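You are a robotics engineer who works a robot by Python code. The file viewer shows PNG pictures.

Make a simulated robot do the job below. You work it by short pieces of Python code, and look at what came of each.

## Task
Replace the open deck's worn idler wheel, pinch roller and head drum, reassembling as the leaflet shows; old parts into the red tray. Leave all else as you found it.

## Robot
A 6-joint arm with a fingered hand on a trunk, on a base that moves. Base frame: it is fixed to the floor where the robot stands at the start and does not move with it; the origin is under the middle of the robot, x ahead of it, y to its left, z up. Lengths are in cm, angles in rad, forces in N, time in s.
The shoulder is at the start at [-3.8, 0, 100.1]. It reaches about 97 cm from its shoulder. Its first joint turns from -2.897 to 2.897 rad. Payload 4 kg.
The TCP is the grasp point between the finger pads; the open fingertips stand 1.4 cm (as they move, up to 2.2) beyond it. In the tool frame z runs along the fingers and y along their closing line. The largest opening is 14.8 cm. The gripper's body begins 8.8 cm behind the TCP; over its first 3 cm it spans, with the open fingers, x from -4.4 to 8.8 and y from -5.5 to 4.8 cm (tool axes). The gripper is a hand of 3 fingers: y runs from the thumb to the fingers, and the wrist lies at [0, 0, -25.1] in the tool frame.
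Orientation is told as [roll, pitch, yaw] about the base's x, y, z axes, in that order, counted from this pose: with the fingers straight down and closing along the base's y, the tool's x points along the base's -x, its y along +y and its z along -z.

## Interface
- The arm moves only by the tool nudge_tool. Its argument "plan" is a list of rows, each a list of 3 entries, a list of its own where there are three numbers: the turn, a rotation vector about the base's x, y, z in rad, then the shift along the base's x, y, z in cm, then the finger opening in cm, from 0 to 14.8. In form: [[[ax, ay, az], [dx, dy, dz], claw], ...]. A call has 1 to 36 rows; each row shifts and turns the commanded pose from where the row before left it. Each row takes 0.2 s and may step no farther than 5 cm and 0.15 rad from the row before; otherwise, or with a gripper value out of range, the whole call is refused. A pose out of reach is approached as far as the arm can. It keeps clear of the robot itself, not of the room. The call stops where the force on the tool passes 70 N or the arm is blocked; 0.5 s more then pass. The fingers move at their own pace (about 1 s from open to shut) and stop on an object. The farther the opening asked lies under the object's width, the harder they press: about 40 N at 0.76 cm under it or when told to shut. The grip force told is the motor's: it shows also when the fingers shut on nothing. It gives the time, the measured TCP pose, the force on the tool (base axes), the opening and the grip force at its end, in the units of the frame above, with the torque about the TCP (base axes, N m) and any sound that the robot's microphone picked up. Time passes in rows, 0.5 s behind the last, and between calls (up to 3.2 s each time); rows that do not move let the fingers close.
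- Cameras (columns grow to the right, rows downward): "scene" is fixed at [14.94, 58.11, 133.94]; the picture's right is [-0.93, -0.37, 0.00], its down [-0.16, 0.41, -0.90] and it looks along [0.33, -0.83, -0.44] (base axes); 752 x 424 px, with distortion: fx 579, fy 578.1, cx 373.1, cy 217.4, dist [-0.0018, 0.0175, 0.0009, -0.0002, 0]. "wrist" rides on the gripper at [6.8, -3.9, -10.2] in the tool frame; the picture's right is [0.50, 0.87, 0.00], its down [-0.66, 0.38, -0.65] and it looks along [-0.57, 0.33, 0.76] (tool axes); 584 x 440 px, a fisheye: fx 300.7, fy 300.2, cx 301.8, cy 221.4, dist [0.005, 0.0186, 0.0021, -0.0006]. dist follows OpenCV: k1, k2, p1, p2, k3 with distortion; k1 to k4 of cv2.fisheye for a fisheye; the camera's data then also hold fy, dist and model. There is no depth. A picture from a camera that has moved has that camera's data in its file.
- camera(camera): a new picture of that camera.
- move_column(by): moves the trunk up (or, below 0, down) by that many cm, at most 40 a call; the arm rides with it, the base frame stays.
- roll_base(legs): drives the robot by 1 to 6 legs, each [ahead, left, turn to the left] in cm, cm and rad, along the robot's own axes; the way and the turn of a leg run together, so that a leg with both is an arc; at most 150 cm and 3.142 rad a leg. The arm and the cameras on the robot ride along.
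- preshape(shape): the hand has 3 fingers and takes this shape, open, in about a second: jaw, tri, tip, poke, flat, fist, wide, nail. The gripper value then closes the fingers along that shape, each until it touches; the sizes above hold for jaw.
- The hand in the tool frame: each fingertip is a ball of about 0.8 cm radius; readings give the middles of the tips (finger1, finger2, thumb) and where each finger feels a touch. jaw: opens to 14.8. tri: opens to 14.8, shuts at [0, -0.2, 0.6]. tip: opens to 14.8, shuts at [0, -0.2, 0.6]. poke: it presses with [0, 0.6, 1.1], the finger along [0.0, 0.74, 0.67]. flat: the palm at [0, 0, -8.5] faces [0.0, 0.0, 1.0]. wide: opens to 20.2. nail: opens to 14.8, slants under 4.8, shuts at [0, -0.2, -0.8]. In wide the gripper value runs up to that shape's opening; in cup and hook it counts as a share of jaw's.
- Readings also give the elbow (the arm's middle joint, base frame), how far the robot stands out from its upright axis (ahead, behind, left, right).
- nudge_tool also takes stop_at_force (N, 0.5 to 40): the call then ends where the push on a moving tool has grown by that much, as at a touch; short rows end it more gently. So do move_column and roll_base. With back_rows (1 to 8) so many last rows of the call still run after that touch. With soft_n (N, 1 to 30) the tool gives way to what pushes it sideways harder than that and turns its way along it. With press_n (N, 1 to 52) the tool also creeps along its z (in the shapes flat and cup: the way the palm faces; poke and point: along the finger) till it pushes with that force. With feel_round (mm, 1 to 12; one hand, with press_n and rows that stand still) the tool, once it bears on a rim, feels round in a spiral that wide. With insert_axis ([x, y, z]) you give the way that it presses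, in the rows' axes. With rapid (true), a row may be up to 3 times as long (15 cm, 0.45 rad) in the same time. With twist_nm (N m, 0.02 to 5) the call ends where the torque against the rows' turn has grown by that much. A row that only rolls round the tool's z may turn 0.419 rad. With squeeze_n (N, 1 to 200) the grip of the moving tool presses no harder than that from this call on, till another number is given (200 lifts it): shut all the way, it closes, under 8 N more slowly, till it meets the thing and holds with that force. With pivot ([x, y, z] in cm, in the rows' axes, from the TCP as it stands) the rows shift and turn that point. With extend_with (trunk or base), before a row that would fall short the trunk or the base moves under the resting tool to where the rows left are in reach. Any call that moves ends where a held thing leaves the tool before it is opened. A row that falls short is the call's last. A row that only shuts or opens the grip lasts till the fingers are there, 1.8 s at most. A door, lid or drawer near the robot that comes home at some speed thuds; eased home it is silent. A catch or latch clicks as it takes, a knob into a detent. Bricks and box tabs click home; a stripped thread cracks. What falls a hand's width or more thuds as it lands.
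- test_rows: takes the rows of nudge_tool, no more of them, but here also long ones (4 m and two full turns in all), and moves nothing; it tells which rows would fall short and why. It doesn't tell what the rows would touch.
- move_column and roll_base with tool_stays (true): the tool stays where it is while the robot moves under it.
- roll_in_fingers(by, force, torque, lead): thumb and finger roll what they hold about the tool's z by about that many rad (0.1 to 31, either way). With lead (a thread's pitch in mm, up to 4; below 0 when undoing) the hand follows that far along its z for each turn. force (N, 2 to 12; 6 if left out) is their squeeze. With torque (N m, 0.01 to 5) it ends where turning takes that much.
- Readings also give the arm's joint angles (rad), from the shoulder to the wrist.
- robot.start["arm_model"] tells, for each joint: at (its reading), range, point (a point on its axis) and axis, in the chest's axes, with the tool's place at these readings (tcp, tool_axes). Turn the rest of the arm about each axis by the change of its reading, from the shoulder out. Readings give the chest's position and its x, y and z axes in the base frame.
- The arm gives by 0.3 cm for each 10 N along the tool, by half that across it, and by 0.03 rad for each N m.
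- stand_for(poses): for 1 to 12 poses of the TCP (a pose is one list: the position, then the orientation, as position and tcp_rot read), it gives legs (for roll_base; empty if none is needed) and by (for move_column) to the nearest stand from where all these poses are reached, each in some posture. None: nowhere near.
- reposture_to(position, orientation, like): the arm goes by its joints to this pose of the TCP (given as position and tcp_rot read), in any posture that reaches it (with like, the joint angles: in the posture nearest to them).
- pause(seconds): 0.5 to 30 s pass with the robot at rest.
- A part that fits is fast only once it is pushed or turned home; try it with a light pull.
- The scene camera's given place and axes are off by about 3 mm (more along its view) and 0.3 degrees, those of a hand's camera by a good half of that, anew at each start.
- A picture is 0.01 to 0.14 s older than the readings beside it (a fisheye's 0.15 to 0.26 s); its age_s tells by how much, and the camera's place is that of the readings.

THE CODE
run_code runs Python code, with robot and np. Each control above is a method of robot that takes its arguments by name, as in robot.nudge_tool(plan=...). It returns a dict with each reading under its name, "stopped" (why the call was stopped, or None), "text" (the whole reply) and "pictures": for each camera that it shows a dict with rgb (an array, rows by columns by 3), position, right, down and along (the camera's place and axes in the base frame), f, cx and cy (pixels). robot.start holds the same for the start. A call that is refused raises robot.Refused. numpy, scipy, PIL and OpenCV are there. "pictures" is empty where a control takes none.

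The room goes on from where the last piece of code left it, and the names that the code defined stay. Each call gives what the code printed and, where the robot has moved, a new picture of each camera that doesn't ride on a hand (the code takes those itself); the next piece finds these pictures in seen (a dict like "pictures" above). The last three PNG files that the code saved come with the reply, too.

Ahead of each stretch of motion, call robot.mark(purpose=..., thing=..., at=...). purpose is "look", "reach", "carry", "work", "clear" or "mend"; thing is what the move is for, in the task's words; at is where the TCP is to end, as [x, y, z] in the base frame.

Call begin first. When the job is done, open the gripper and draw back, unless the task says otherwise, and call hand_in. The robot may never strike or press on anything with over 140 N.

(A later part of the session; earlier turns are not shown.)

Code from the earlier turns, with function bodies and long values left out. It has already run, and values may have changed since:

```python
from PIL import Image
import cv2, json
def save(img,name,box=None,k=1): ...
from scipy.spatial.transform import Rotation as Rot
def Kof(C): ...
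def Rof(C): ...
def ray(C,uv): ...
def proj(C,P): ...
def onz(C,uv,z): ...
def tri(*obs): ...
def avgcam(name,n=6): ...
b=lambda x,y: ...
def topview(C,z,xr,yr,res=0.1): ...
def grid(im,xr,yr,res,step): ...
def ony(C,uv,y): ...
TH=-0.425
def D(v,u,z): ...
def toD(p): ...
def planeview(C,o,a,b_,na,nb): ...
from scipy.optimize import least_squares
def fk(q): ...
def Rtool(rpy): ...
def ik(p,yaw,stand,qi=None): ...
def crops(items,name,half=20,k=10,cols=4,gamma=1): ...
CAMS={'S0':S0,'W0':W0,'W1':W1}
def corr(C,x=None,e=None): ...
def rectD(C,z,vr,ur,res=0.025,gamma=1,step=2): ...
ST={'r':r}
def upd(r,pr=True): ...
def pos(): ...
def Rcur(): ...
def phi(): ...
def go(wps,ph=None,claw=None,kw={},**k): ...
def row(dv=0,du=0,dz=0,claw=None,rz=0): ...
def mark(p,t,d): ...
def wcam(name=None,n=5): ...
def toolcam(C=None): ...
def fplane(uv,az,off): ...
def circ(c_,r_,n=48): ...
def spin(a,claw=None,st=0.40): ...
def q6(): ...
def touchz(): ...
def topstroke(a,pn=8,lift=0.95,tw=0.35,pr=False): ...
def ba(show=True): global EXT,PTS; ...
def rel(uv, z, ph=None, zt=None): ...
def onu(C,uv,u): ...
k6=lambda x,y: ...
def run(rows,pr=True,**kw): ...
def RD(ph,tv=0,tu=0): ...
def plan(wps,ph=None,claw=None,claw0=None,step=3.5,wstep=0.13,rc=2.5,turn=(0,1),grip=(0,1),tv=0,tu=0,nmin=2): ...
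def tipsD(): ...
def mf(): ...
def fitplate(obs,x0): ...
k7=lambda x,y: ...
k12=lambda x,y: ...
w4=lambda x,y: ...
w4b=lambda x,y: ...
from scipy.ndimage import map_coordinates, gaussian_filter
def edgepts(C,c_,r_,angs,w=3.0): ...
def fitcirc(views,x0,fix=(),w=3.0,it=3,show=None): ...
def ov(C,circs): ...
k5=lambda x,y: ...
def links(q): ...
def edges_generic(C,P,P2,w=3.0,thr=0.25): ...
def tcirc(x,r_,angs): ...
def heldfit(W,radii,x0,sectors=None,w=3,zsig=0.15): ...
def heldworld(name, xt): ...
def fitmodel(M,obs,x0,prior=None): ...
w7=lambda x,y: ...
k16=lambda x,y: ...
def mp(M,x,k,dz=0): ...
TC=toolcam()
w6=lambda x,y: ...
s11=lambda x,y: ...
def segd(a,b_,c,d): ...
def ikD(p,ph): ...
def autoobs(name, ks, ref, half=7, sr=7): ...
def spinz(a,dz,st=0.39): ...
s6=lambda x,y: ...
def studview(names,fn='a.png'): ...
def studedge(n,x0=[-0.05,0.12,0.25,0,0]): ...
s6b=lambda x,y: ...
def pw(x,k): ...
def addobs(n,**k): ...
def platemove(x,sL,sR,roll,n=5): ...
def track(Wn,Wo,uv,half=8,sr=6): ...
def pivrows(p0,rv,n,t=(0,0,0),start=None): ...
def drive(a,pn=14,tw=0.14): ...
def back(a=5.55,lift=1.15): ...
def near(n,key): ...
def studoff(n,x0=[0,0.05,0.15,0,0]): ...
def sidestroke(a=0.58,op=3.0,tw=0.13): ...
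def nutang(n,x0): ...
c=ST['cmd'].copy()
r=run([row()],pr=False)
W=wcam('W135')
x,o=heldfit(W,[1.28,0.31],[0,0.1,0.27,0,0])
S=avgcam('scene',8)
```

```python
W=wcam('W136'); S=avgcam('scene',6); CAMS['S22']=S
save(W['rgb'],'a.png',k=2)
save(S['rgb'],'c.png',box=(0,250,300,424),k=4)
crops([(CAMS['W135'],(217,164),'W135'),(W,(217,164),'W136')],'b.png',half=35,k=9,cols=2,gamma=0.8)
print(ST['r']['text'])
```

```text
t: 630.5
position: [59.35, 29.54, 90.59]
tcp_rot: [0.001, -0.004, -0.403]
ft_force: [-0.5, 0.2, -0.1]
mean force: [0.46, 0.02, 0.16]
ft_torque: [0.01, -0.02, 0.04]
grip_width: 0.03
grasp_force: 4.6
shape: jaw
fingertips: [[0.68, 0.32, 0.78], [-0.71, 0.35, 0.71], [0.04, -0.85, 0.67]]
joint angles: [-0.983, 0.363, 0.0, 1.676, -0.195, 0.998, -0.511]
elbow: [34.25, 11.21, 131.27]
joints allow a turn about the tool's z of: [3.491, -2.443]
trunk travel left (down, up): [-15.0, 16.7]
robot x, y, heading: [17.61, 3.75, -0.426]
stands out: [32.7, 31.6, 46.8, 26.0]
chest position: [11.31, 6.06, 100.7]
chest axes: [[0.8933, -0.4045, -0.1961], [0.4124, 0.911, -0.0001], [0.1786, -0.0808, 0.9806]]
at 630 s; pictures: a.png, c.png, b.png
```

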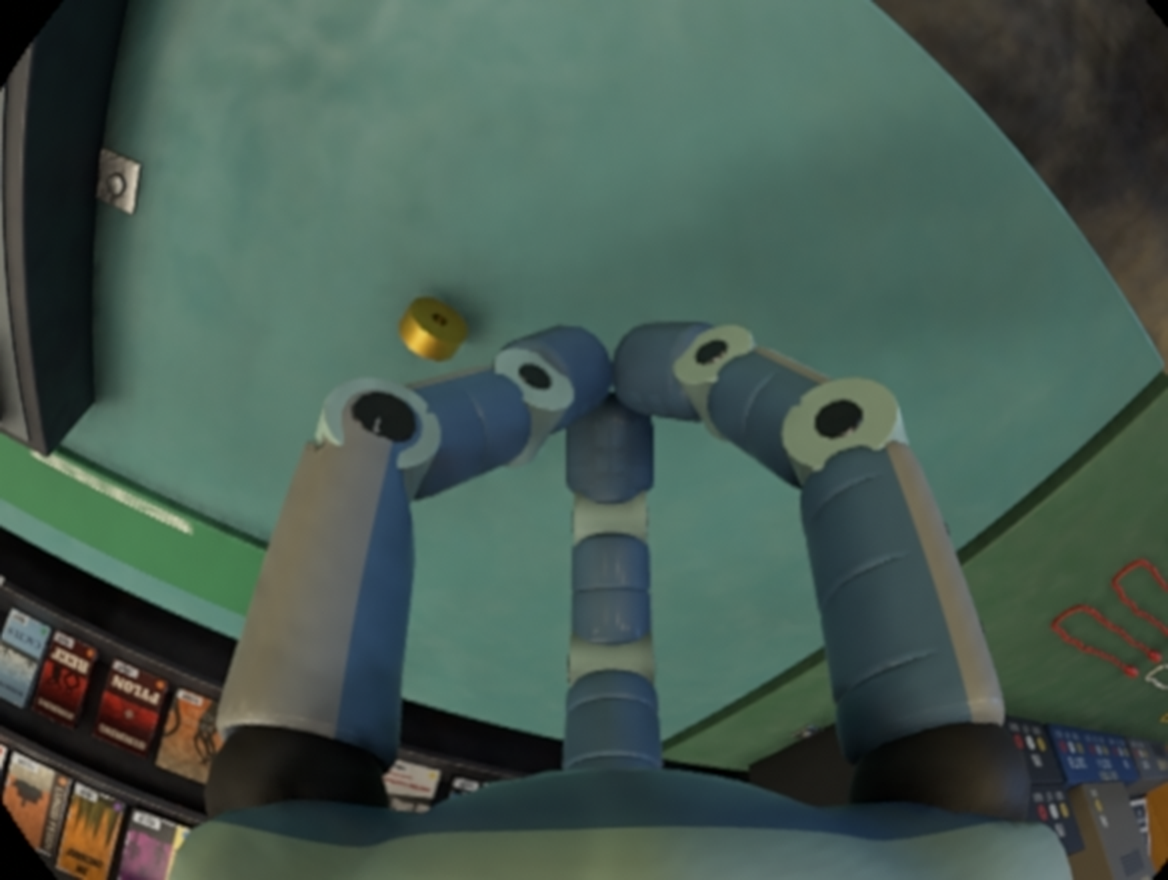

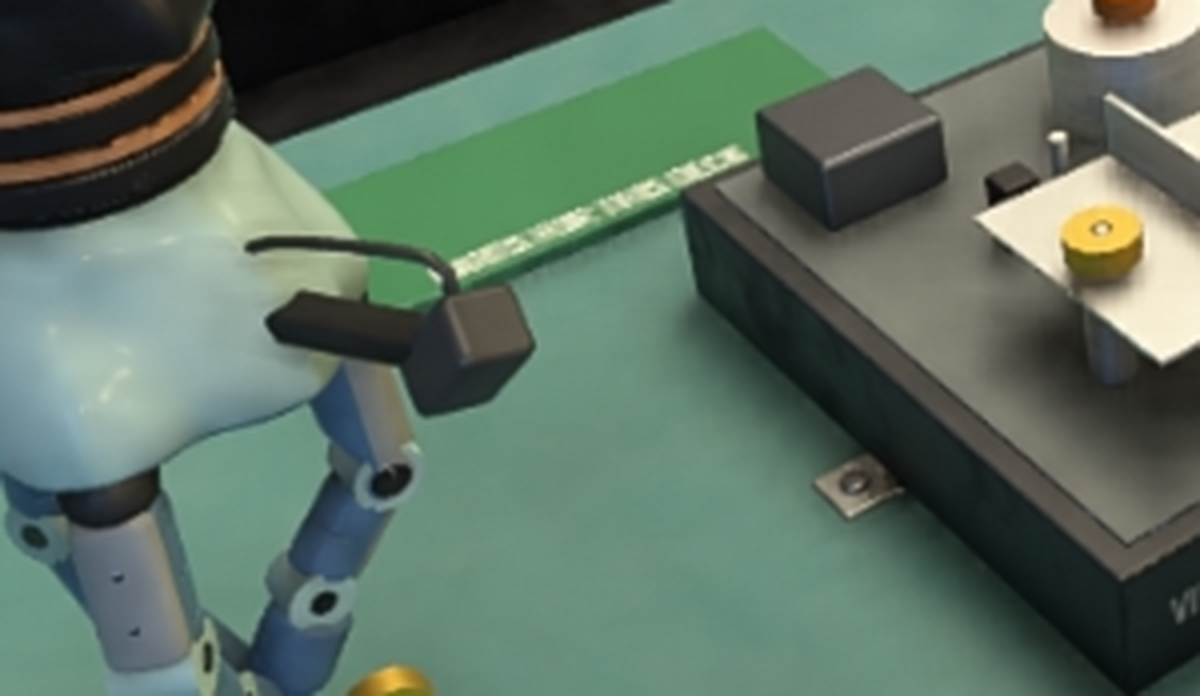

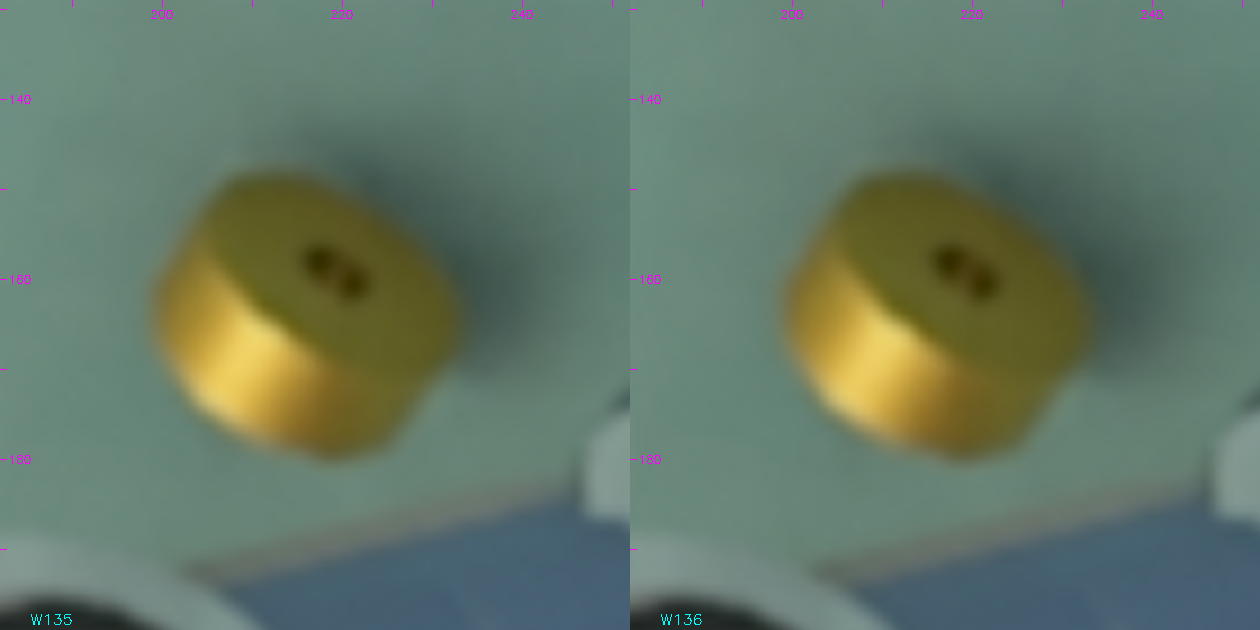

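```python
for k in ['W%d'%i for i in range(110,137)]:
    if k in CAMS and 'r' in CAMS[k]:
        r=CAMS[k]['r']; print(k,r['t'],toD(r['position']).round(2),round(r['tcp_rot'][2]-TH,2),'w',r['grip_width'],'g',r['grasp_force'],r['fingertips'],r.get('touch'))
```

```text
W110 527.1 [42.64 16.59 90.08] 3.14 w 11.04 g 14.0 [[5.54, 3.15, 0.72], [-5.09, 2.95, 0.69], [0.0, -6.05, 0.78]] [[5.15, 3.24, 0.19], [-5.11, 3.49, -1.36], [-0.07, -5.74, 0.34]]
W111 529.5 [42.47 16.5  89.95] 3.13 w 11.11 g 14.1 [[5.47, 3.11, 0.82], [-5.1, 3.08, 0.69], [0.03, -5.99, 0.76]] [[5.04, 3.22, 0.22], [-5.22, 3.42, -1.26], [0.02, -5.62, -0.58]]
W112 532.7 [42.71 16.56 89.62] 3.13 w 11.16 g 13.9 [[5.36, 3.02, 0.82], [-5.13, 2.88, 0.73], [0.03, -5.99, 0.76]] [[5.09, 3.1, 0.24], [-5.25, 3.35, -1.14], [0.03, -5.56, -0.31]]
W113 535.7 [42.57 16.51 89.34] 3.13 w 11.07 g 13.8 [[5.4, 2.88, 0.83], [-5.12, 2.75, 0.67], [0.03, -5.99, 0.76]] [[5.01, 2.9, 0.19], [-5.26, 3.37, -1.44], [-0.06, -5.59, -0.64]]
W114 541.9 [41.77 41.78 83.71] 3.18 w 3.41 g 0.0 [[2.14, 1.28, 0.55], [-2.24, 1.29, 0.55], [0.04, -2.5, 0.54]] None
W115 545.7 [42.09 41.61 81.53] 3.18 w 2.01 g 6.8 [[1.51, 0.87, 0.62], [-1.55, 0.97, 0.65], [0.05, -1.8, 0.62]] [[1.09, 0.55, 0.57], [-1.16, 0.53, 0.63], [-0.01, -1.24, 0.6]]
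W116 549.0 [42.65 25.31 92.82] 3.19 w 2.02 g 7.3 [[1.52, 0.79, 0.62], [-1.65, 0.88, 0.59], [0.05, -1.8, 0.62]] [[1.15, 0.56, 0.59], [-1.19, 0.45, 0.63], [-0.01, -1.34, 0.62]]
W117 551.2 [42.68 25.29 91.05] 3.19 w 2.02 g 10.0 [[1.52, 0.79, 0.62], [-1.65, 0.88, 0.59], [0.05, -1.8, 0.62]] [[1.17, 0.5, 0.64], [-1.16, 0.53, 0.59], [-0.06, -1.18, 0.58]]
W118 560.3 [42.61 25.39 92.2 ] 2.49 w 1.19 g 0.0 [[1.21, 0.67, 0.63], [-1.17, 0.62, 0.62], [0.08, -1.37, 0.52]] [[0.93, 0.72, 1.49], [-1.23, 0.45, 1.5], None]
W119 568.3 [42.66 25.39 92.09] 2.49 w 1.29 g 0.0 [[1.16, 0.69, 0.58], [-1.31, 0.68, 0.52], [0.08, -1.37, 0.52]] [[1.13, 0.73, 1.44], [-1.33, 0.43, 1.47], None]
W120 577.3 [42.57 25.33 91.91] 2.54 w 1.31 g 0.0 [[1.32, 0.69, 0.62], [-1.21, 0.73, 0.6], [-0.06, -1.5, 0.59]] [[1.17, 0.56, 1.31], [-1.07, 0.46, 1.35], [-0.07, -1.31, 1.24]]
W121 582.0 [42.51 25.51 90.6 ] -0.71 w 2.17 g 15.6 [[1.46, 0.86, 0.5], [-1.49, 0.84, 0.51], [0.02, -1.86, 0.51]] [[1.08, 0.51, 0.53], [-1.06, 0.65, 0.41], [-0.01, -1.33, 0.53]]
W122 584.1 [42.74 25.47 90.71] -1.27 w 2.14 g 22.0 [[1.37, 0.82, 0.4], [-1.49, 0.84, 0.51], [0.0, -1.74, 0.48]] [[1.07, 0.49, 0.51], [-1.1, 0.6, 0.49], [0.01, -1.29, 0.46]]
W123 603.9 [42.51 25.53 90.69] -1.27 w 2.07 g 21.6 [[1.39, 0.92, 0.49], [-1.5, 0.83, 0.52], [0.05, -1.76, 0.58]] [[1.01, 0.6, 0.48], [-1.14, 0.65, 0.48], [0.08, -1.37, 0.58]]
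W124 609.3 [42.55 25.53 90.6 ] -1.17 w 2.15 g 21.4 [[1.41, 0.63, 0.62], [-1.27, 1.16, 0.53], [-0.01, -1.65, 0.45]] [[1.09, 0.79, 1.17], [-1.04, 0.9, 0.53], [-0.1, -1.16, 0.49]]
W125 611.6 [42.49 25.59 90.61] -1.31 w 2.18 g 21.4 [[1.21, 0.95, 0.46], [-1.59, 1.03, 0.56], [-0.01, -1.65, 0.45]] [[0.79, 0.73, 0.5], [-1.3, 0.81, 0.73], [-0.07, -1.18, 0.56]]
W126 615.5 [42.64 25.42 90.67] -0.75 w 2.6 g 20.5 [[1.44, 0.91, 0.45], [-1.44, 0.8, 0.43], [0.03, -1.76, 0.46]] [[1.07, 0.49, 0.39], [-1.11, 0.51, 0.5], [-0.01, -1.31, 0.46]]
W127 616.4 [42.69 25.39 90.67] -0.85 w 2.6 g 23.8 [[1.55, 0.83, 0.39], [-1.28, 1.04, 0.46], [0.03, -1.76, 0.46]] [[1.07, 0.55, 0.39], [-0.97, 0.59, 0.42], [0.01, -1.31, 0.42]]
W128 617.3 [42.67 25.33 90.78] -0.95 w 2.6 g 24.0 [[1.55, 0.83, 0.39], [-1.28, 1.04, 0.46], [0.03, -1.76, 0.46]] [[1.01, 0.54, 0.35], [-0.97, 0.61, 0.43], [0.0, -1.3, 0.41]]
W129 618.2 [42.68 25.32 90.78] -1.05 w 2.6 g 24.4 [[1.42, 0.82, 0.39], [-1.23, 0.9, 0.4], [0.03, -1.76, 0.46]] [[1.13, 0.47, 0.36], [-0.93, 0.63, 0.38], [0.02, -1.29, 0.41]]
W130 619.1 [42.67 25.31 90.79] -1.14 w 2.6 g 24.0 [[1.42, 0.82, 0.39], [-1.28, 0.92, 0.46], [0.03, -1.76, 0.46]] [[1.1, 0.47, 0.42], [-0.94, 0.6, 0.46], [0.01, -1.32, 0.44]]
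W131 620.3 [42.57 25.4  90.89] -1.15 w 2.98 g 0.1 [[1.7, 1.03, 0.52], [-1.61, 1.04, 0.54], [0.09, -1.97, 0.42]] [None, None, [0.12, -1.28, 0.34]]
W132 625.3 [41.59 58.04 83.39] 0.03 w 3.63 g 0.1 [[2.29, 1.34, 0.61], [-2.22, 1.22, 0.66], [0.03, -2.61, 0.57]] None
W133 626.6 [41.67 57.89 81.58] 0.03 w 3.63 g 0.1 [[2.29, 1.34, 0.61], [-2.22, 1.22, 0.66], [0.03, -2.61, 0.57]] None
W134 628.2 [41.75 57.85 81.59] 0.03 w 2.05 g 10.1 [[1.54, 0.88, 0.59], [-1.64, 0.87, 0.64], [0.08, -1.76, 0.62]] [[1.11, 0.5, 0.58], [-1.05, 0.57, 0.61], [-0.07, -1.32, 0.55]]
W135 630.5 [41.89 51.38 90.59] 0.02 w 0.03 g 4.6 [[0.68, 0.32, 0.78], [-0.71, 0.35, 0.71], [0.04, -0.85, 0.67]] None
W136 630.5 [41.89 51.38 90.59] 0.02 w 0.03 g 4.6 [[0.68, 0.32, 0.78], [-0.71, 0.35, 0.71], [0.04, -0.85, 0.67]] None
at 630 s; pictures: none, as the robot has not moved
```

```python
W=CAMS['W136']; C=corr(W)
def rim(x,side,angs,r_=1.27):
    # x: v,u,z,yaw(axis dir, towards visible face),thick
    ax=np.array([np.cos(x[3]),np.sin(x[3]),0]); t=np.array([-ax[1],ax[0],0]); up=np.array([0,0,1.])
    P=np.array(x[:3])+side*x[4]/2*ax+r_*(np.cos(angs)[:,None]*t+np.sin(angs)[:,None]*up)
    return np.array([D(*p) for p in P])
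p0=toD(onz(C,(217,164),81.3)); print(p0, toD(C['position']))
face=np.array([(204.3,154.5),(206.5,150.3),(212,148),(217,149),(224,152),(230,157.5),(233.3,164),(232.3,169.5),(226,171.5),(219,169),(212,164.5),(207,159.5)])
far=np.array([(199,162),(200,168),(204,174),(211,178.3),(219,180.2),(224.5,178.3)])
hole=np.array([219.2,159.2])
al=np.linspace(0,2*np.pi,360,endpoint=False)
def f(x):
    a=proj(C,rim(x,1,al)); b_=proj(C,rim(x,-1,al)); 
    h=proj(C,rim(x,1,np.array([0.]),0))[0]
    return np.r_[np.linalg.norm(face[:,None]-a[None],axis=2).min(1),np.linalg.norm(far[:,None]-b_[None],axis=2).min(1),2*(h-hole),(x[2]-81.33)*5]
best=None
for y0 in np.arange(0,6.28,0.5):
    r=least_squares(f,[p0[0],p0[1],81.33,y0,1.25])
    if r.x[4]>0 and(best is None or r.cost<best.cost): best=r
xn=best.x; print(xn.round(3),np.degrees(xn[3]),best.cost)
o=np.vstack([proj(C,rim(xn,1,al[::10])),proj(C,rim(xn,-1,al[::10])),proj(C,rim(xn,1,al[::30],0.31))])
S=CAMS['S22']; Cs=corr(S); os_=np.vstack([proj(Cs,rim(xn,1,al[::10])),proj(Cs,rim(xn,-1,al[::10]))])
crops([(W,(217,164),'W136',o),(S,(98,415),'S',os_)],'b.png',half=25,k=12,cols=2,gamma=0.8)
```

```text
[48.115 47.547 81.3  ] [ 35.157  47.248 100.816]
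[48.17  47.481 81.24   3.009  1.011] 172.38676256099816 1.7399822935532716
at 630 s; pictures: b.png
```

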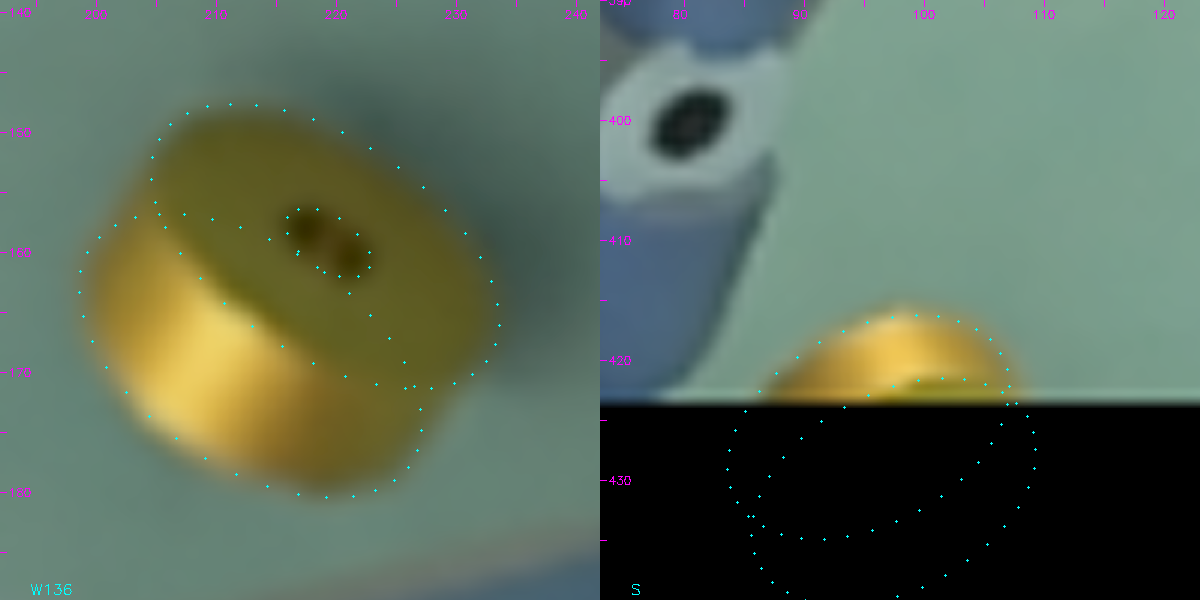

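```python
al=np.linspace(0,2*np.pi,48,endpoint=False)
its=[]
for n,x0 in (('W133',[0,0.1,0.3,0,0]),('W116',[0,0.1,0.27,0,0]),('W132',[0,0.1,2.28,0,0])):
    x,o=heldfit(CAMS[n],[1.28,0.31],x0)
    y=x.copy(); y[2]+=1.0; y2=x.copy(); y2[2]+=1.3
    o=np.vstack([proj(TC,tcirc(x,1.28,al)),proj(TC,tcirc(y,1.28,al[26:46])),proj(TC,tcirc(y,1.28,al[:3])),proj(TC,tcirc(y,1.28,al[-8:])),proj(TC,tcirc(y2,1.28,al[-10::2]))])
    its.append((CAMS[n],proj(TC,x[:3])[0]-[0,8],n,o))
crops(its,'a.png',half=40,k=6,cols=3,gamma=0.7)
crops([(CAMS['S0'],(275,312),'S0 L'),(CAMS['S22'],(275,312),'S22 L'),(CAMS['S0'],(417,241),'S0 R')],'b.png',half=18,k=13,cols=3,gamma=0.7)
print([k for k in CAMS if k.startswith('W')][:40])
```

```text
held [-0.041  0.015  0.481  0.005  0.001] med 0.19 140
held [-0.134  0.058  0.343 -0.049  0.016] med 0.18 133
held [-0.036  0.025  2.272  0.012  0.003] med 0.2 137
['W0', 'W1', 'W2', 'W3', 'W4', 'W5', 'W6', 'W7', 'W8', 'W9', 'W10', 'W11', 'W12', 'W13', 'W14', 'W15', 'W16', 'W17', 'W18', 'W19', 'W20', 'W21', 'W22', 'W23', 'W24', 'W25', 'W26', 'W27', 'W28', 'W29', 'W30', 'W31', 'W32', 'W33', 'W34', 'W35', 'W36', 'W37', 'W38', 'W39']
at 630 s; pictures: a.png, b.png
```

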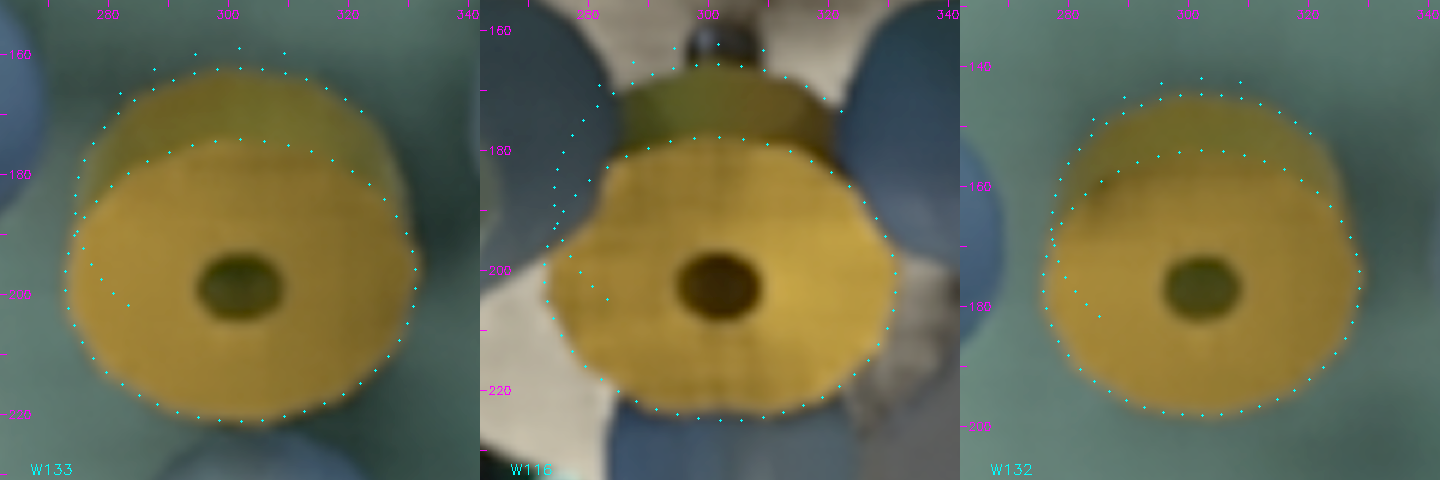

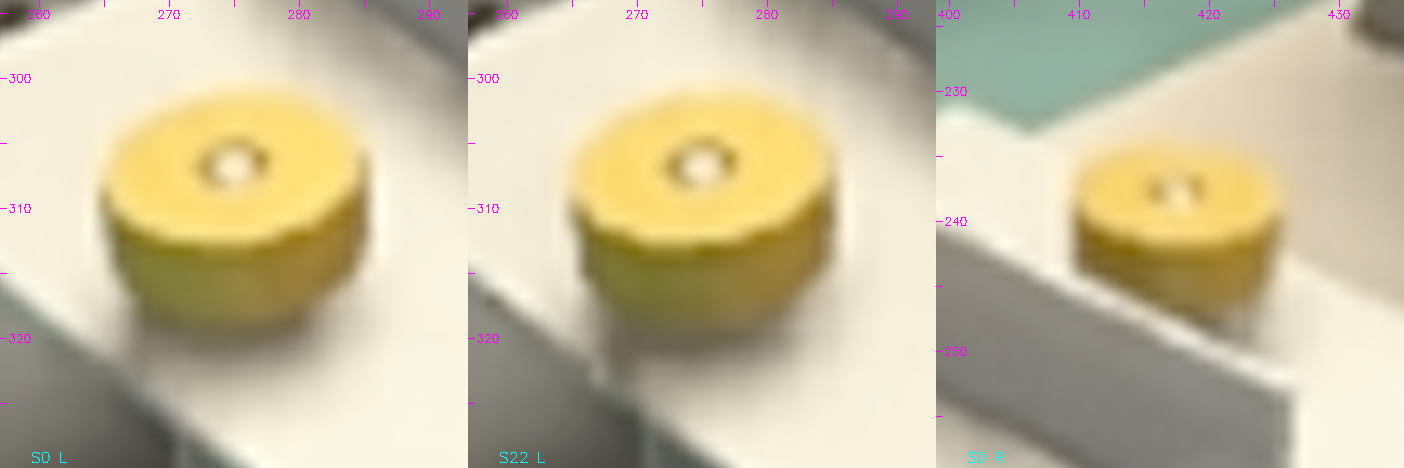

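```python
def rect_top(n,x,N=160,R=1.45):
    g=np.linspace(-R,R,N); X,Y=np.meshgrid(g,g)
    ph=CAMS[n]['r']['tcp_rot'][2]-TH if 'r' in CAMS[n] else 0
    Rr=Rot.from_rotvec([x[3],x[4],0]).as_matrix()
    P=x[:3]+np.c_[X.ravel(),Y.ravel(),0*X.ravel()]@Rr.T
    p=proj(TC,P).reshape(N,N,2).astype('f')
    return cv2.remap(CAMS[n]['rgb'].astype('f'),p[...,0],p[...,1],cv2.INTER_CUBIC),np.hypot(X,Y)
def enh(im,rr):
    l=np.log(im[...,0]+im[...,1]+1); m=((rr<1.1)&(rr>0.45)).astype(float)
    bg=gaussian_filter(l*m,18)/np.maximum(gaussian_filter(m,18),1e-3)
    d=gaussian_filter((l-bg)*m,2)
    return np.clip(128+d*2500,0,255).astype(np.uint8)
tiles=[]
for n,x0 in (('W132',[0,0,2.28,0,0]),('W133',[0,0,0.48,0,0]),('W134',[0,0.1,0.45,0,0]),('W114',[0,0,2.6,0,0]),('W115',[0,0,0.35,0,0]),('W116',[-0.1,0.05,0.34,0,0]),('W117',[-0.1,0.05,0.34,0,0])):
    x,o=heldfit(CAMS[n],[1.28,0.31],x0,zsig=0.5)
    im,rr=rect_top(n,x); e=enh(im,rr)
    tiles.append(np.vstack([np.clip(im*1.5,0,255).astype(np.uint8),np.dstack([e]*3)]))
Image.fromarray(np.hstack(tiles)).resize((1456,416)).save('a.png')
for k in ['W%d'%i for i in range(0,30)]:
    if 'r' in CAMS[k]: r=CAMS[k]['r']; print(k,r['t'],toD(r['position']).round(1),round(r['tcp_rot'][2]-TH,2),r['grip_width'],r['grasp_force'])
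    else: print(k,toD(CAMS[k]['position']).round(1))
```

```text
held [-0.036  0.025  2.272  0.011  0.004] med 0.19 137
held [-0.048  0.019  0.492  0.005 -0.001] med 0.2 140
held [ 0.001  0.099  0.254 -0.001 -0.   ] med 0.2 118
held [ 0.135  0.136  2.523 -0.007 -0.002] med 0.11 144
held [-0.106  0.106  0.26  -0.021 -0.002] med 0.16 128
held [-0.142  0.063  0.356 -0.05   0.014] med 0.17 133
held [-0.142  0.137  0.394 -0.017 -0.016] med 0.21 130
W0 [ 27.6   6.8 116.4]
W1 [ 42.2   5.  116.4]
W2 5.5 [42.4 25.6 94.6] -1.04 4.14 0.0
W3 7.9 [42.6 25.5 90.7] -1.05 3.8 0.1
W4 47.9 [42.6 25.4 94.3] -1.05 3.42 0.1
W5 71.6 [42.4 25.7 92.7] 1.05 3.36 0.0
W6 92.7 [42.4 25.3 93. ] 0.64 3.15 0.2
W7 102.1 [42.  41.9 82.7] 0.0 2.06 14.2
W8 110.6 [42.4 -1.6 93.6] -2.5 3.39 0.0
W9 134.1 [42.6 -1.6 93. ] -0.26 3.04 0.1
W10 150.9 [42.6 -1.5 93. ] -0.29 3.0 0.0
W11 162.2 [41.9 57.9 81.6] -1.58 1.99 13.2
W12 168.8 [44.5 12.2 93. ] -1.57 16.25 0.0
W13 173.1 [44.9 11.8 89.4] -1.57 12.18 8.9
W14 174.5 [44.9 12.  90.7] -1.57 11.93 0.1
W15 178.7 [42.7 15.4 93.2] 3.14 13.81 0.1
W16 183.0 [42.6 15.8 89.8] 3.14 11.43 16.0
W17 185.5 [42.7 16.2 90.3] 3.14 10.9 16.4
W18 187.2 [42.7 16.3 91.1] 3.14 10.87 15.8
W19 189.3 [42.8 16.4 93. ] 3.14 10.78 16.2
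W20 194.4 [42.1 54.5 83.7] 3.11 10.78 15.8
W21 197.0 [42.  54.5 82.3] 3.11 10.74 16.7
W22 200.2 [42.  54.5 82.5] 3.11 13.97 0.0
W23 206.3 [39.  11.9 91.3] -1.57 2.74 0.0
W24 209.8 [39.1 12.1 88.4] -1.57 1.06 18.1
W25 211.7 [39.  12.  90.6] -1.57 1.0 17.8
W26 215.0 [38.7 20.4 86.6] -1.57 1.06 21.5
W27 216.8 [38.7 20.4 86.8] -1.57 2.87 0.1
W28 218.7 [42.1 11.9 90.4] -1.57 2.84 0.0
W29 221.9 [42.2 12.  89.3] -1.57 0.81 10.0
at 630 s; pictures: a.png
```

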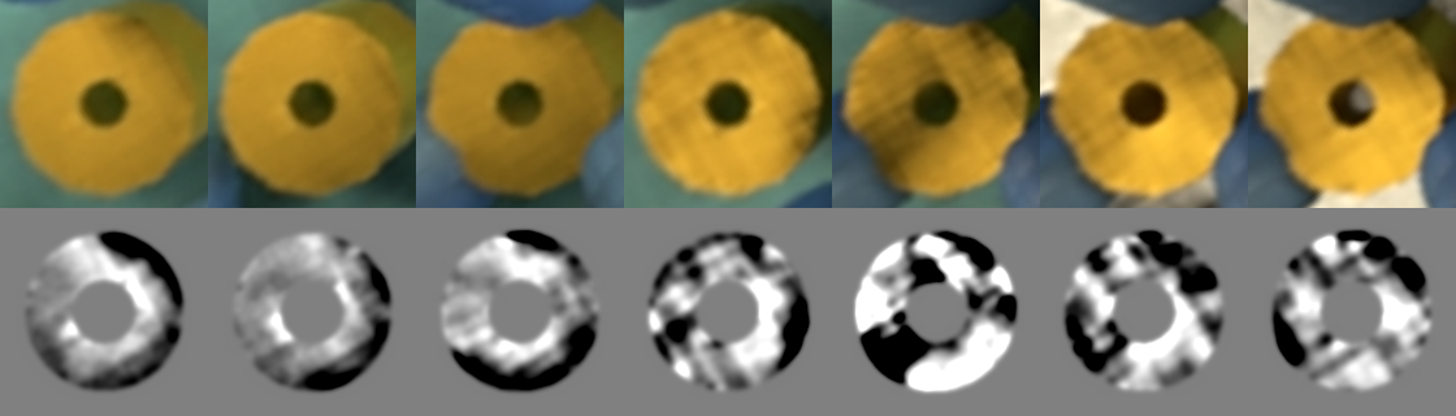

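```python
a_=-np.array([np.cos(xn[3]),np.sin(xn[3])]); st=xn[:2]+1.2*a_
mark('mend','yellow nut',(st[0],st[1],82.7))
r=go([(st[0]-1.0,st[1]+0.5,87.5),(st[0],st[1],84.8)],ph=0.39,claw=4.6,grip=(0,0.6),step=2.5)
r=run([row(),row()],pr=False)
print(pos().round(2),ST['cmd'].round(2),tipsD(),r['grip_width'])
W=wcam('W137'); C=corr(W); al=np.linspace(0,2*np.pi,36,endpoint=False)
o=np.vstack([proj(C,rim(xn,1,al)),proj(C,rim(xn,-1,al)),proj(C,rim(xn,1,al[::3],0.31))])
save(W['rgb'],'a.png',k=2)
crops([(W,o[:72].mean(0),'W137',o)],'b.png',half=45,k=8,cols=1,gamma=0.8)
```

```text
t 632.1 D [49.39 47.43 84.99] rot [0.008 0.003 0.393] F [0.4 0.4 0.1] T [0.03 0.01 0.02] w 4.63 g 0.1 tips [[2.59, 1.44, 0.61], [-2.55, 1.5, 0.59], [-0.05, -3.13, 0.58]] stop None ["joints allow a turn about the tool's z of: [4.014, -1.92]"]
[49.38 47.45 85.03] [49.37 47.37 84.89] [[46.43 47.79 84.43]
 [51.13 50.02 84.43]
 [50.62 44.58 84.43]] 4.63
at 633 s; pictures: scene, a.png, b.png
```

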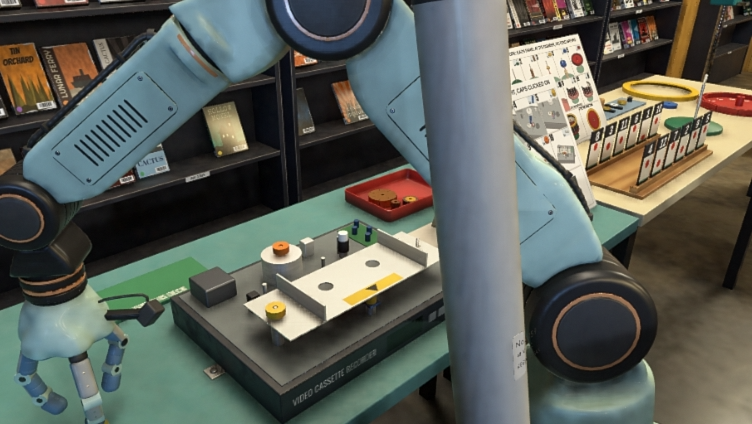

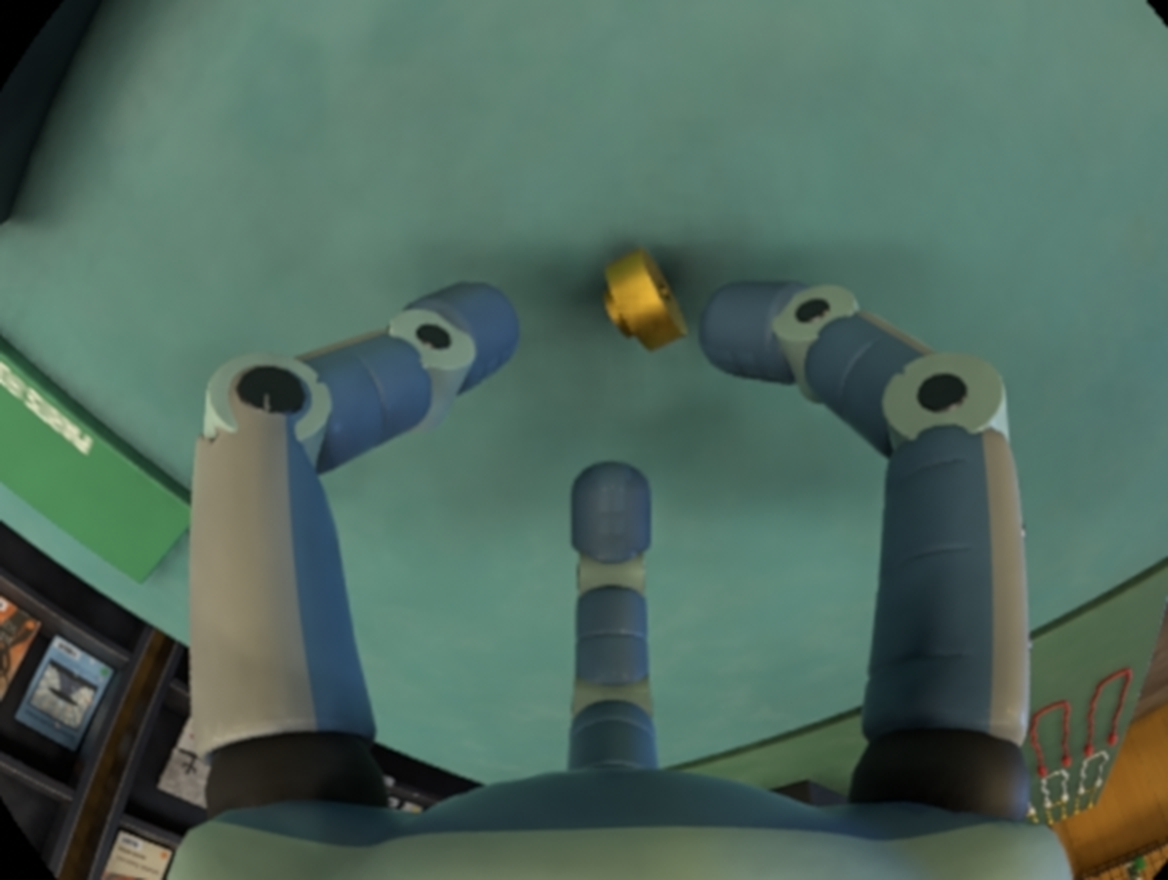

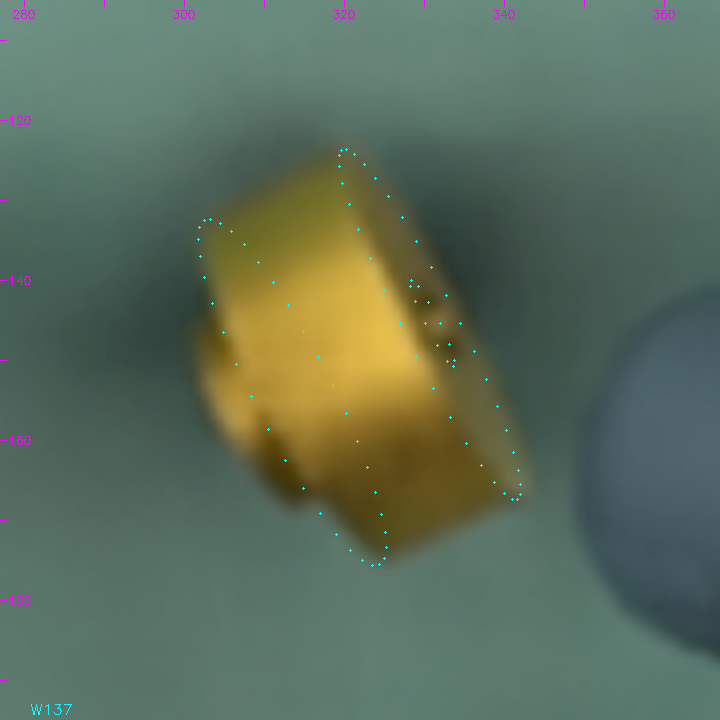

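```python
print({k:toD(v).round(2).tolist() for k,v in PTS.items()})
C1=corr(CAMS['W136']); C2=corr(CAMS['W137']); alf=np.linspace(0,2*np.pi,720,endpoint=False)
q=lambda x,y:(277+x/8,105+y/8)
face2=np.array([q(346,143),q(529,497),q(400,180),q(470,320),q(515,430),q(365,250),q(420,370),q(470,455)])
far2=np.array([q(203,220),q(380,564),q(335,515),q(205,270)])
def f(x):
    out=[]
    for C,fa,fr in((C1,face,far),(C2,face2,far2)):
        a=proj(C,rim(x,1,alf,x[5])); b_=proj(C,rim(x,-1,alf,x[5]))
        out+=[np.linalg.norm(fa[:,None]-a[None],axis=2).min(1),np.linalg.norm(fr[:,None]-b_[None],axis=2).min(1)]
    out.append(2*(proj(C1,rim(x,1,np.array([0.]),0))[0]-hole))
    return np.concatenate(out)
r=least_squares(f,list(xn)+[1.27]); print(r.x.round(3),r.cost); xn2=r.x
for rb,hb in((0.6,0.4),(0.7,0.4)):
    y=xn2.copy(); y[4]=xn2[4]+2*hb
    globals()['ob%d'%int(rb*10)]=np.vstack([proj(C2,rim(y,-1,alf[::20],rb)),proj(C2,rim(xn2,1,alf[::20],xn2[5])),proj(C2,rim(xn2,-1,alf[::20],xn2[5]))])
crops([(CAMS['W137'],(322,150),'0.6',ob6),(CAMS['W137'],(322,150),'0.7',ob7)],'b.png',half=35,k=9,cols=2,gamma=0.8)
```

```text
{'aud': [57.44, 9.32, 87.66], 'blk': [42.12, 11.95, 88.16], 'boss': [39.1, 11.9, 86.51], 'capst': [54.91, 4.41, 88.23], 'holeL': [43.55, 16.38, 89.19], 'holeR': [43.55, 7.4, 89.2], 'hubL': [43.53, 16.41, 87.76], 'hubR': [43.56, 7.41, 87.71], 'ipin': [44.07, 11.92, 87.37], 'knob': [55.35, 15.41, 90.57], 'knobP': [48.31, 2.26, 86.45], 'ndrum': [74.34, 24.68, 82.6], 'nidler': [75.63, 32.71, 81.97], 'nroll': [70.27, 21.28, 82.86], 'nutA': [42.17, 40.88, 82.22], 'nutL': [42.54, 25.38, 90.6], 'nutR': [42.59, -1.59, 90.59], 'pcb': [50.61, -0.6, 85.23], 'pinL': [52.07, 20.9, 87.68], 'pinR': [52.05, 9.92, 87.61], 'ppin': [39.09, 11.89, 87.72], 'rpost': [53.55, 4.39, 89.11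], 'wcap': [53.57, 4.39, 89.48], 'wcapP': [48.28, 2.17, 86.21], 'ycap': [39.05, 12.01, 88.28], 'ycapP': [38.73, 20.34, 86.24]}
[48.125 47.478 81.287  3.023  0.998  1.273] 5.753578090303603
at 633 s; pictures: b.png
```

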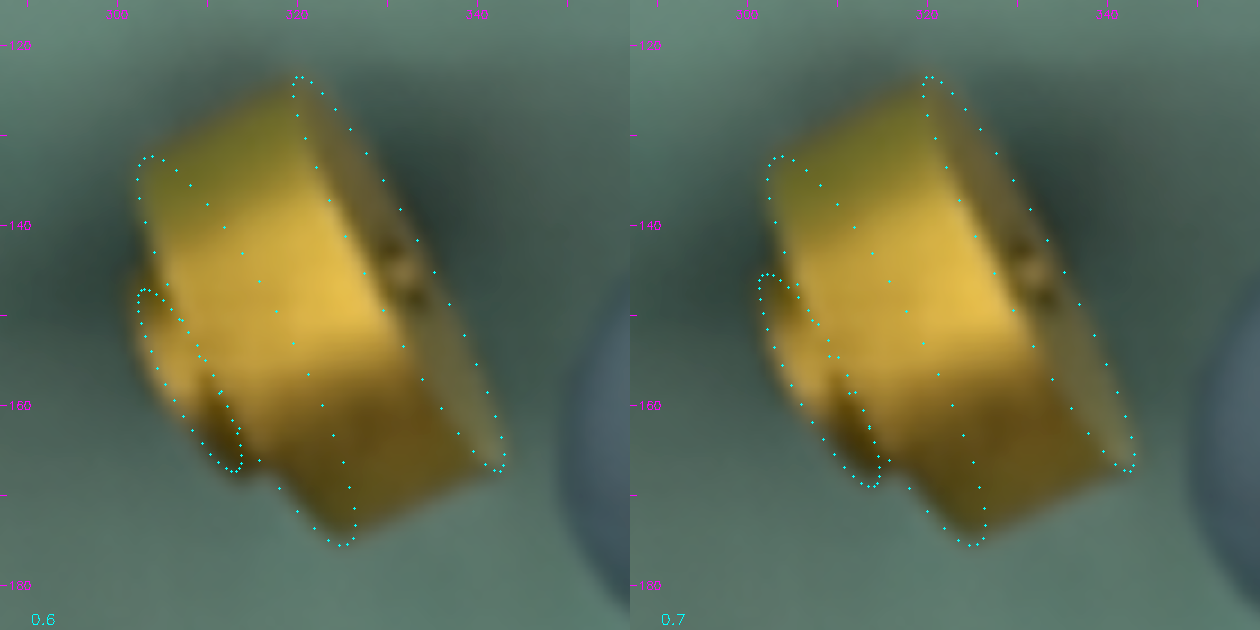

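```python
a_=-np.array([np.cos(xn2[3]),np.sin(xn2[3])])
rows=[row(dv=-0.1,dz=-0.9),row(dz=-0.9),row(dz=-0.45),row(0.3*a_[0],0.3*a_[1],-0.05),row(0.25*a_[0],0.25*a_[1],0)]+[row(0.22*a_[0],0.22*a_[1],0.07) for _ in range(5)]+[row(),row()]
r=run(rows,stop_at_force=4)
print(pos().round(2),ST['cmd'].round(2),tipsD(),r['stopped'],[l for l in r['text'].split('\n') if 'heard' in l])
W=wcam('W138'); save(W['rgb'],'a.png',k=2)
```

```text
t 635.5 D [50.95 47.12 82.95] rot [0.006 0.001 0.393] F [ 0.2  0.2 -0.4] T [-0.01  0.03  0.  ] w 4.63 g 0.1 tips [[2.59, 1.44, 0.61], [-2.6, 1.7, 0.61], [-0.05, -3.13, 0.58]] stop None ['mean force: [0.27, 0.36, -0.05]', "joints allow a turn about the tool's z of: [4.014, -1.92]"]
[50.95 47.12 82.95] [50.92 47.16 82.94] [[48.01 47.46 82.35]
 [52.7  49.69 82.35]
 [52.2  44.25 82.35]] None []
at 636 s; pictures: scene, a.png
```

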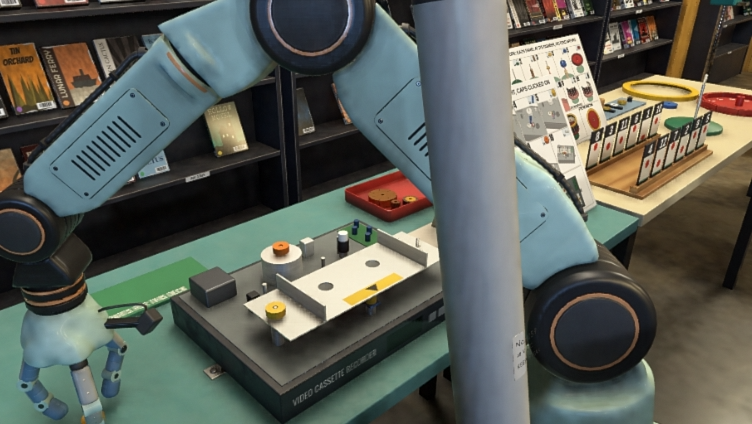

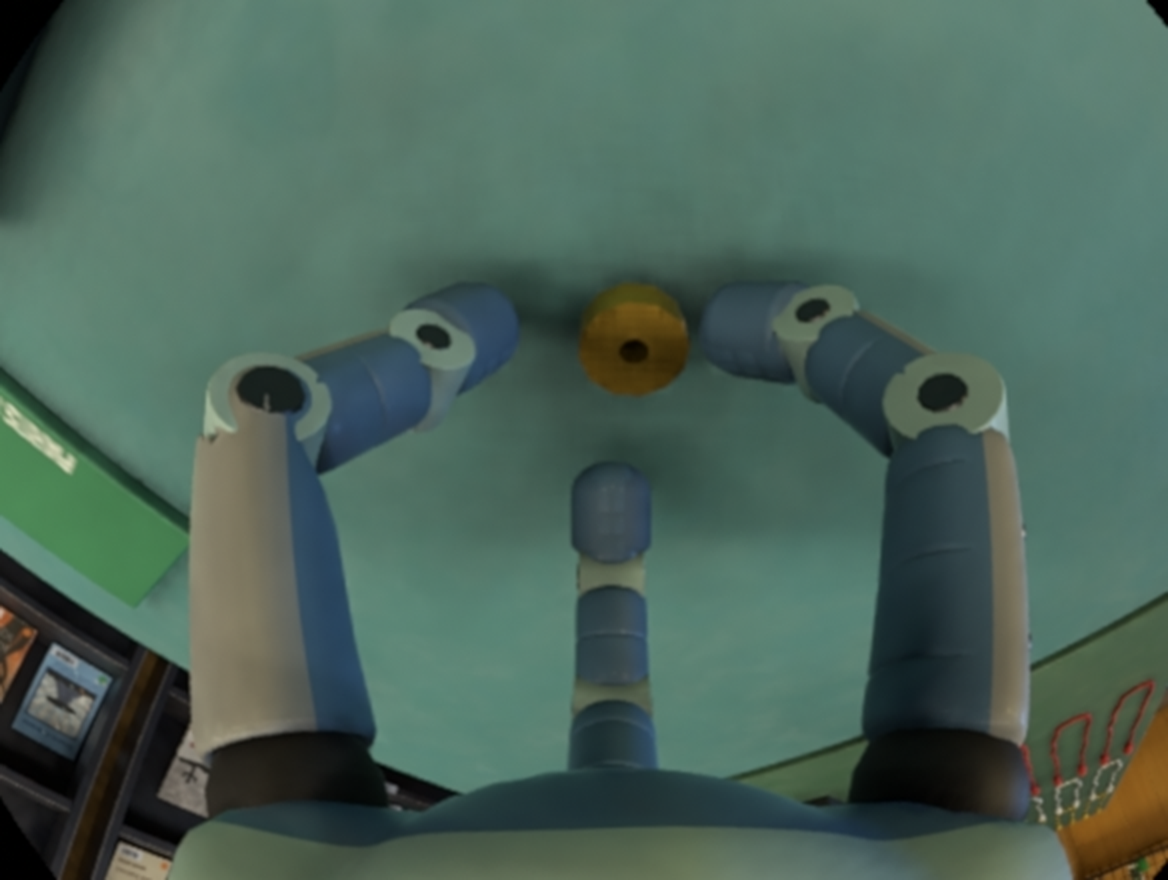

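```python
W=CAMS['W138']
p=onz(TC,(317,175),1.7); print(p)
x,o=heldfit(W,[1.28,0.31],[p[0],p[1],1.7,0,0],zsig=1.0)
Rt=Rtool(ST['r']['tcp_rot']); print(toD(np.array(ST['r']['position'])+Rt@x[:3]).round(2), toD(Rt@x[:3]).round(2))
y=x.copy(); y[2]+=1.0
o=np.vstack([o,proj(TC,tcirc(y,1.28,np.radians(np.arange(-100,40,10.))))])
crops([(W,(317,170),'W138',o)],'b.png',half=40,k=9,cols=1,gamma=0.7)
```

```text
[0.721 0.375 1.7  ]
held [0.675 0.383 1.752 0.005 0.007] med 0.22 139
[50.18 47.23 81.2 ] [-0.78  0.1  -1.75]
at 636 s; pictures: b.png
```

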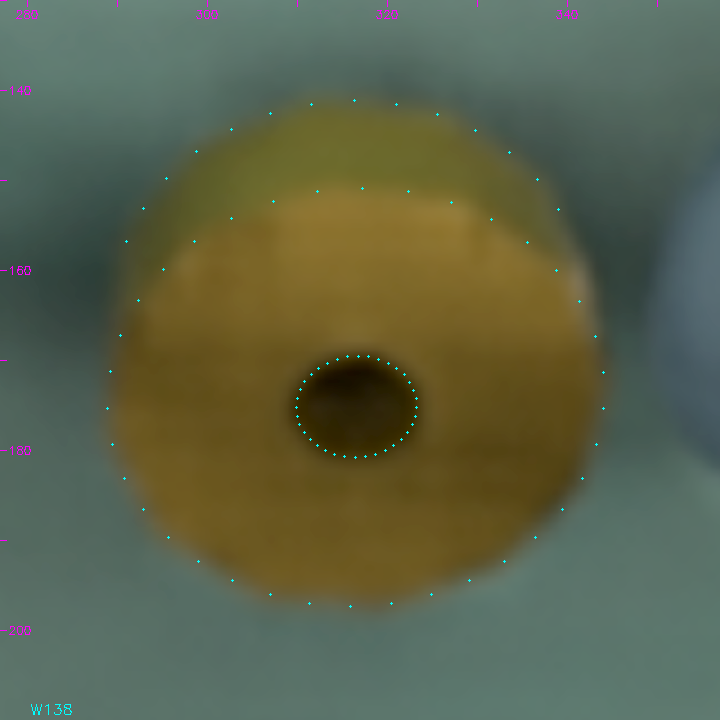

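```python
mark('mend','yellow nut',(50.18,47.23,81.35))
rows=[row(-0.45,0.06,-0.3,claw=4.2),row(-0.3,0.04,-0.5,claw=3.7),row(dz=-0.4,claw=3.5)]+[row(dz=-0.15,claw=3.5) for _ in range(5)]
r=run(rows,stop_at_force=2.5)
print(pos().round(2),ST['cmd'].round(2),tipsD(),r['stopped'],touchz(),r.get('touch'))
W=wcam('W139'); x,o=heldfit(W,[1.28,0.31],[0,0,0.2,0,0],zsig=1.0)
crops([(W,(302,192),'W139',o)],'b.png',half=50,k=7,cols=1,gamma=0.7)
```

```text
t 637.6 D [50.17 47.33 81.55] rot [0.006 0.001 0.393] F [-0.   0.1  1.6] T [ 0.    0.01 -0.01] w 3.55 g 0.0 tips [[2.21, 1.33, 0.55], [-2.12, 1.2, 0.62], [-0.01, -2.56, 0.59]] stop stopped in row 7: the force on the tool changed by as much as was asked; the commanded pose now lies on the row's line, as far along as the tool got ['touch: [-, [-2.18, 0.95, 1.46], -]', "joints allow a turn about the tool's z of: [4.014, -1.92]", "stopped in row 7: the force on the tool changed by as much as was asked; the commanded pose now lies on the row's line, as far along as the tool got"]
[50.17 47.33 81.55] [50.17 47.33 81.55] [[47.62 47.71 81.01]
 [51.67 49.25 80.94]
 [51.16 44.97 80.94]] stopped in row 7: the force on the tool changed by as much as was asked; the commanded pose now lies on the row's line, as far along as the tool got [80.09] [None, [-2.18, 0.95, 1.46], None]
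held [-0.017  0.085  0.365 -0.011 -0.014] med 0.2 141
at 638 s; pictures: scene, b.png
```

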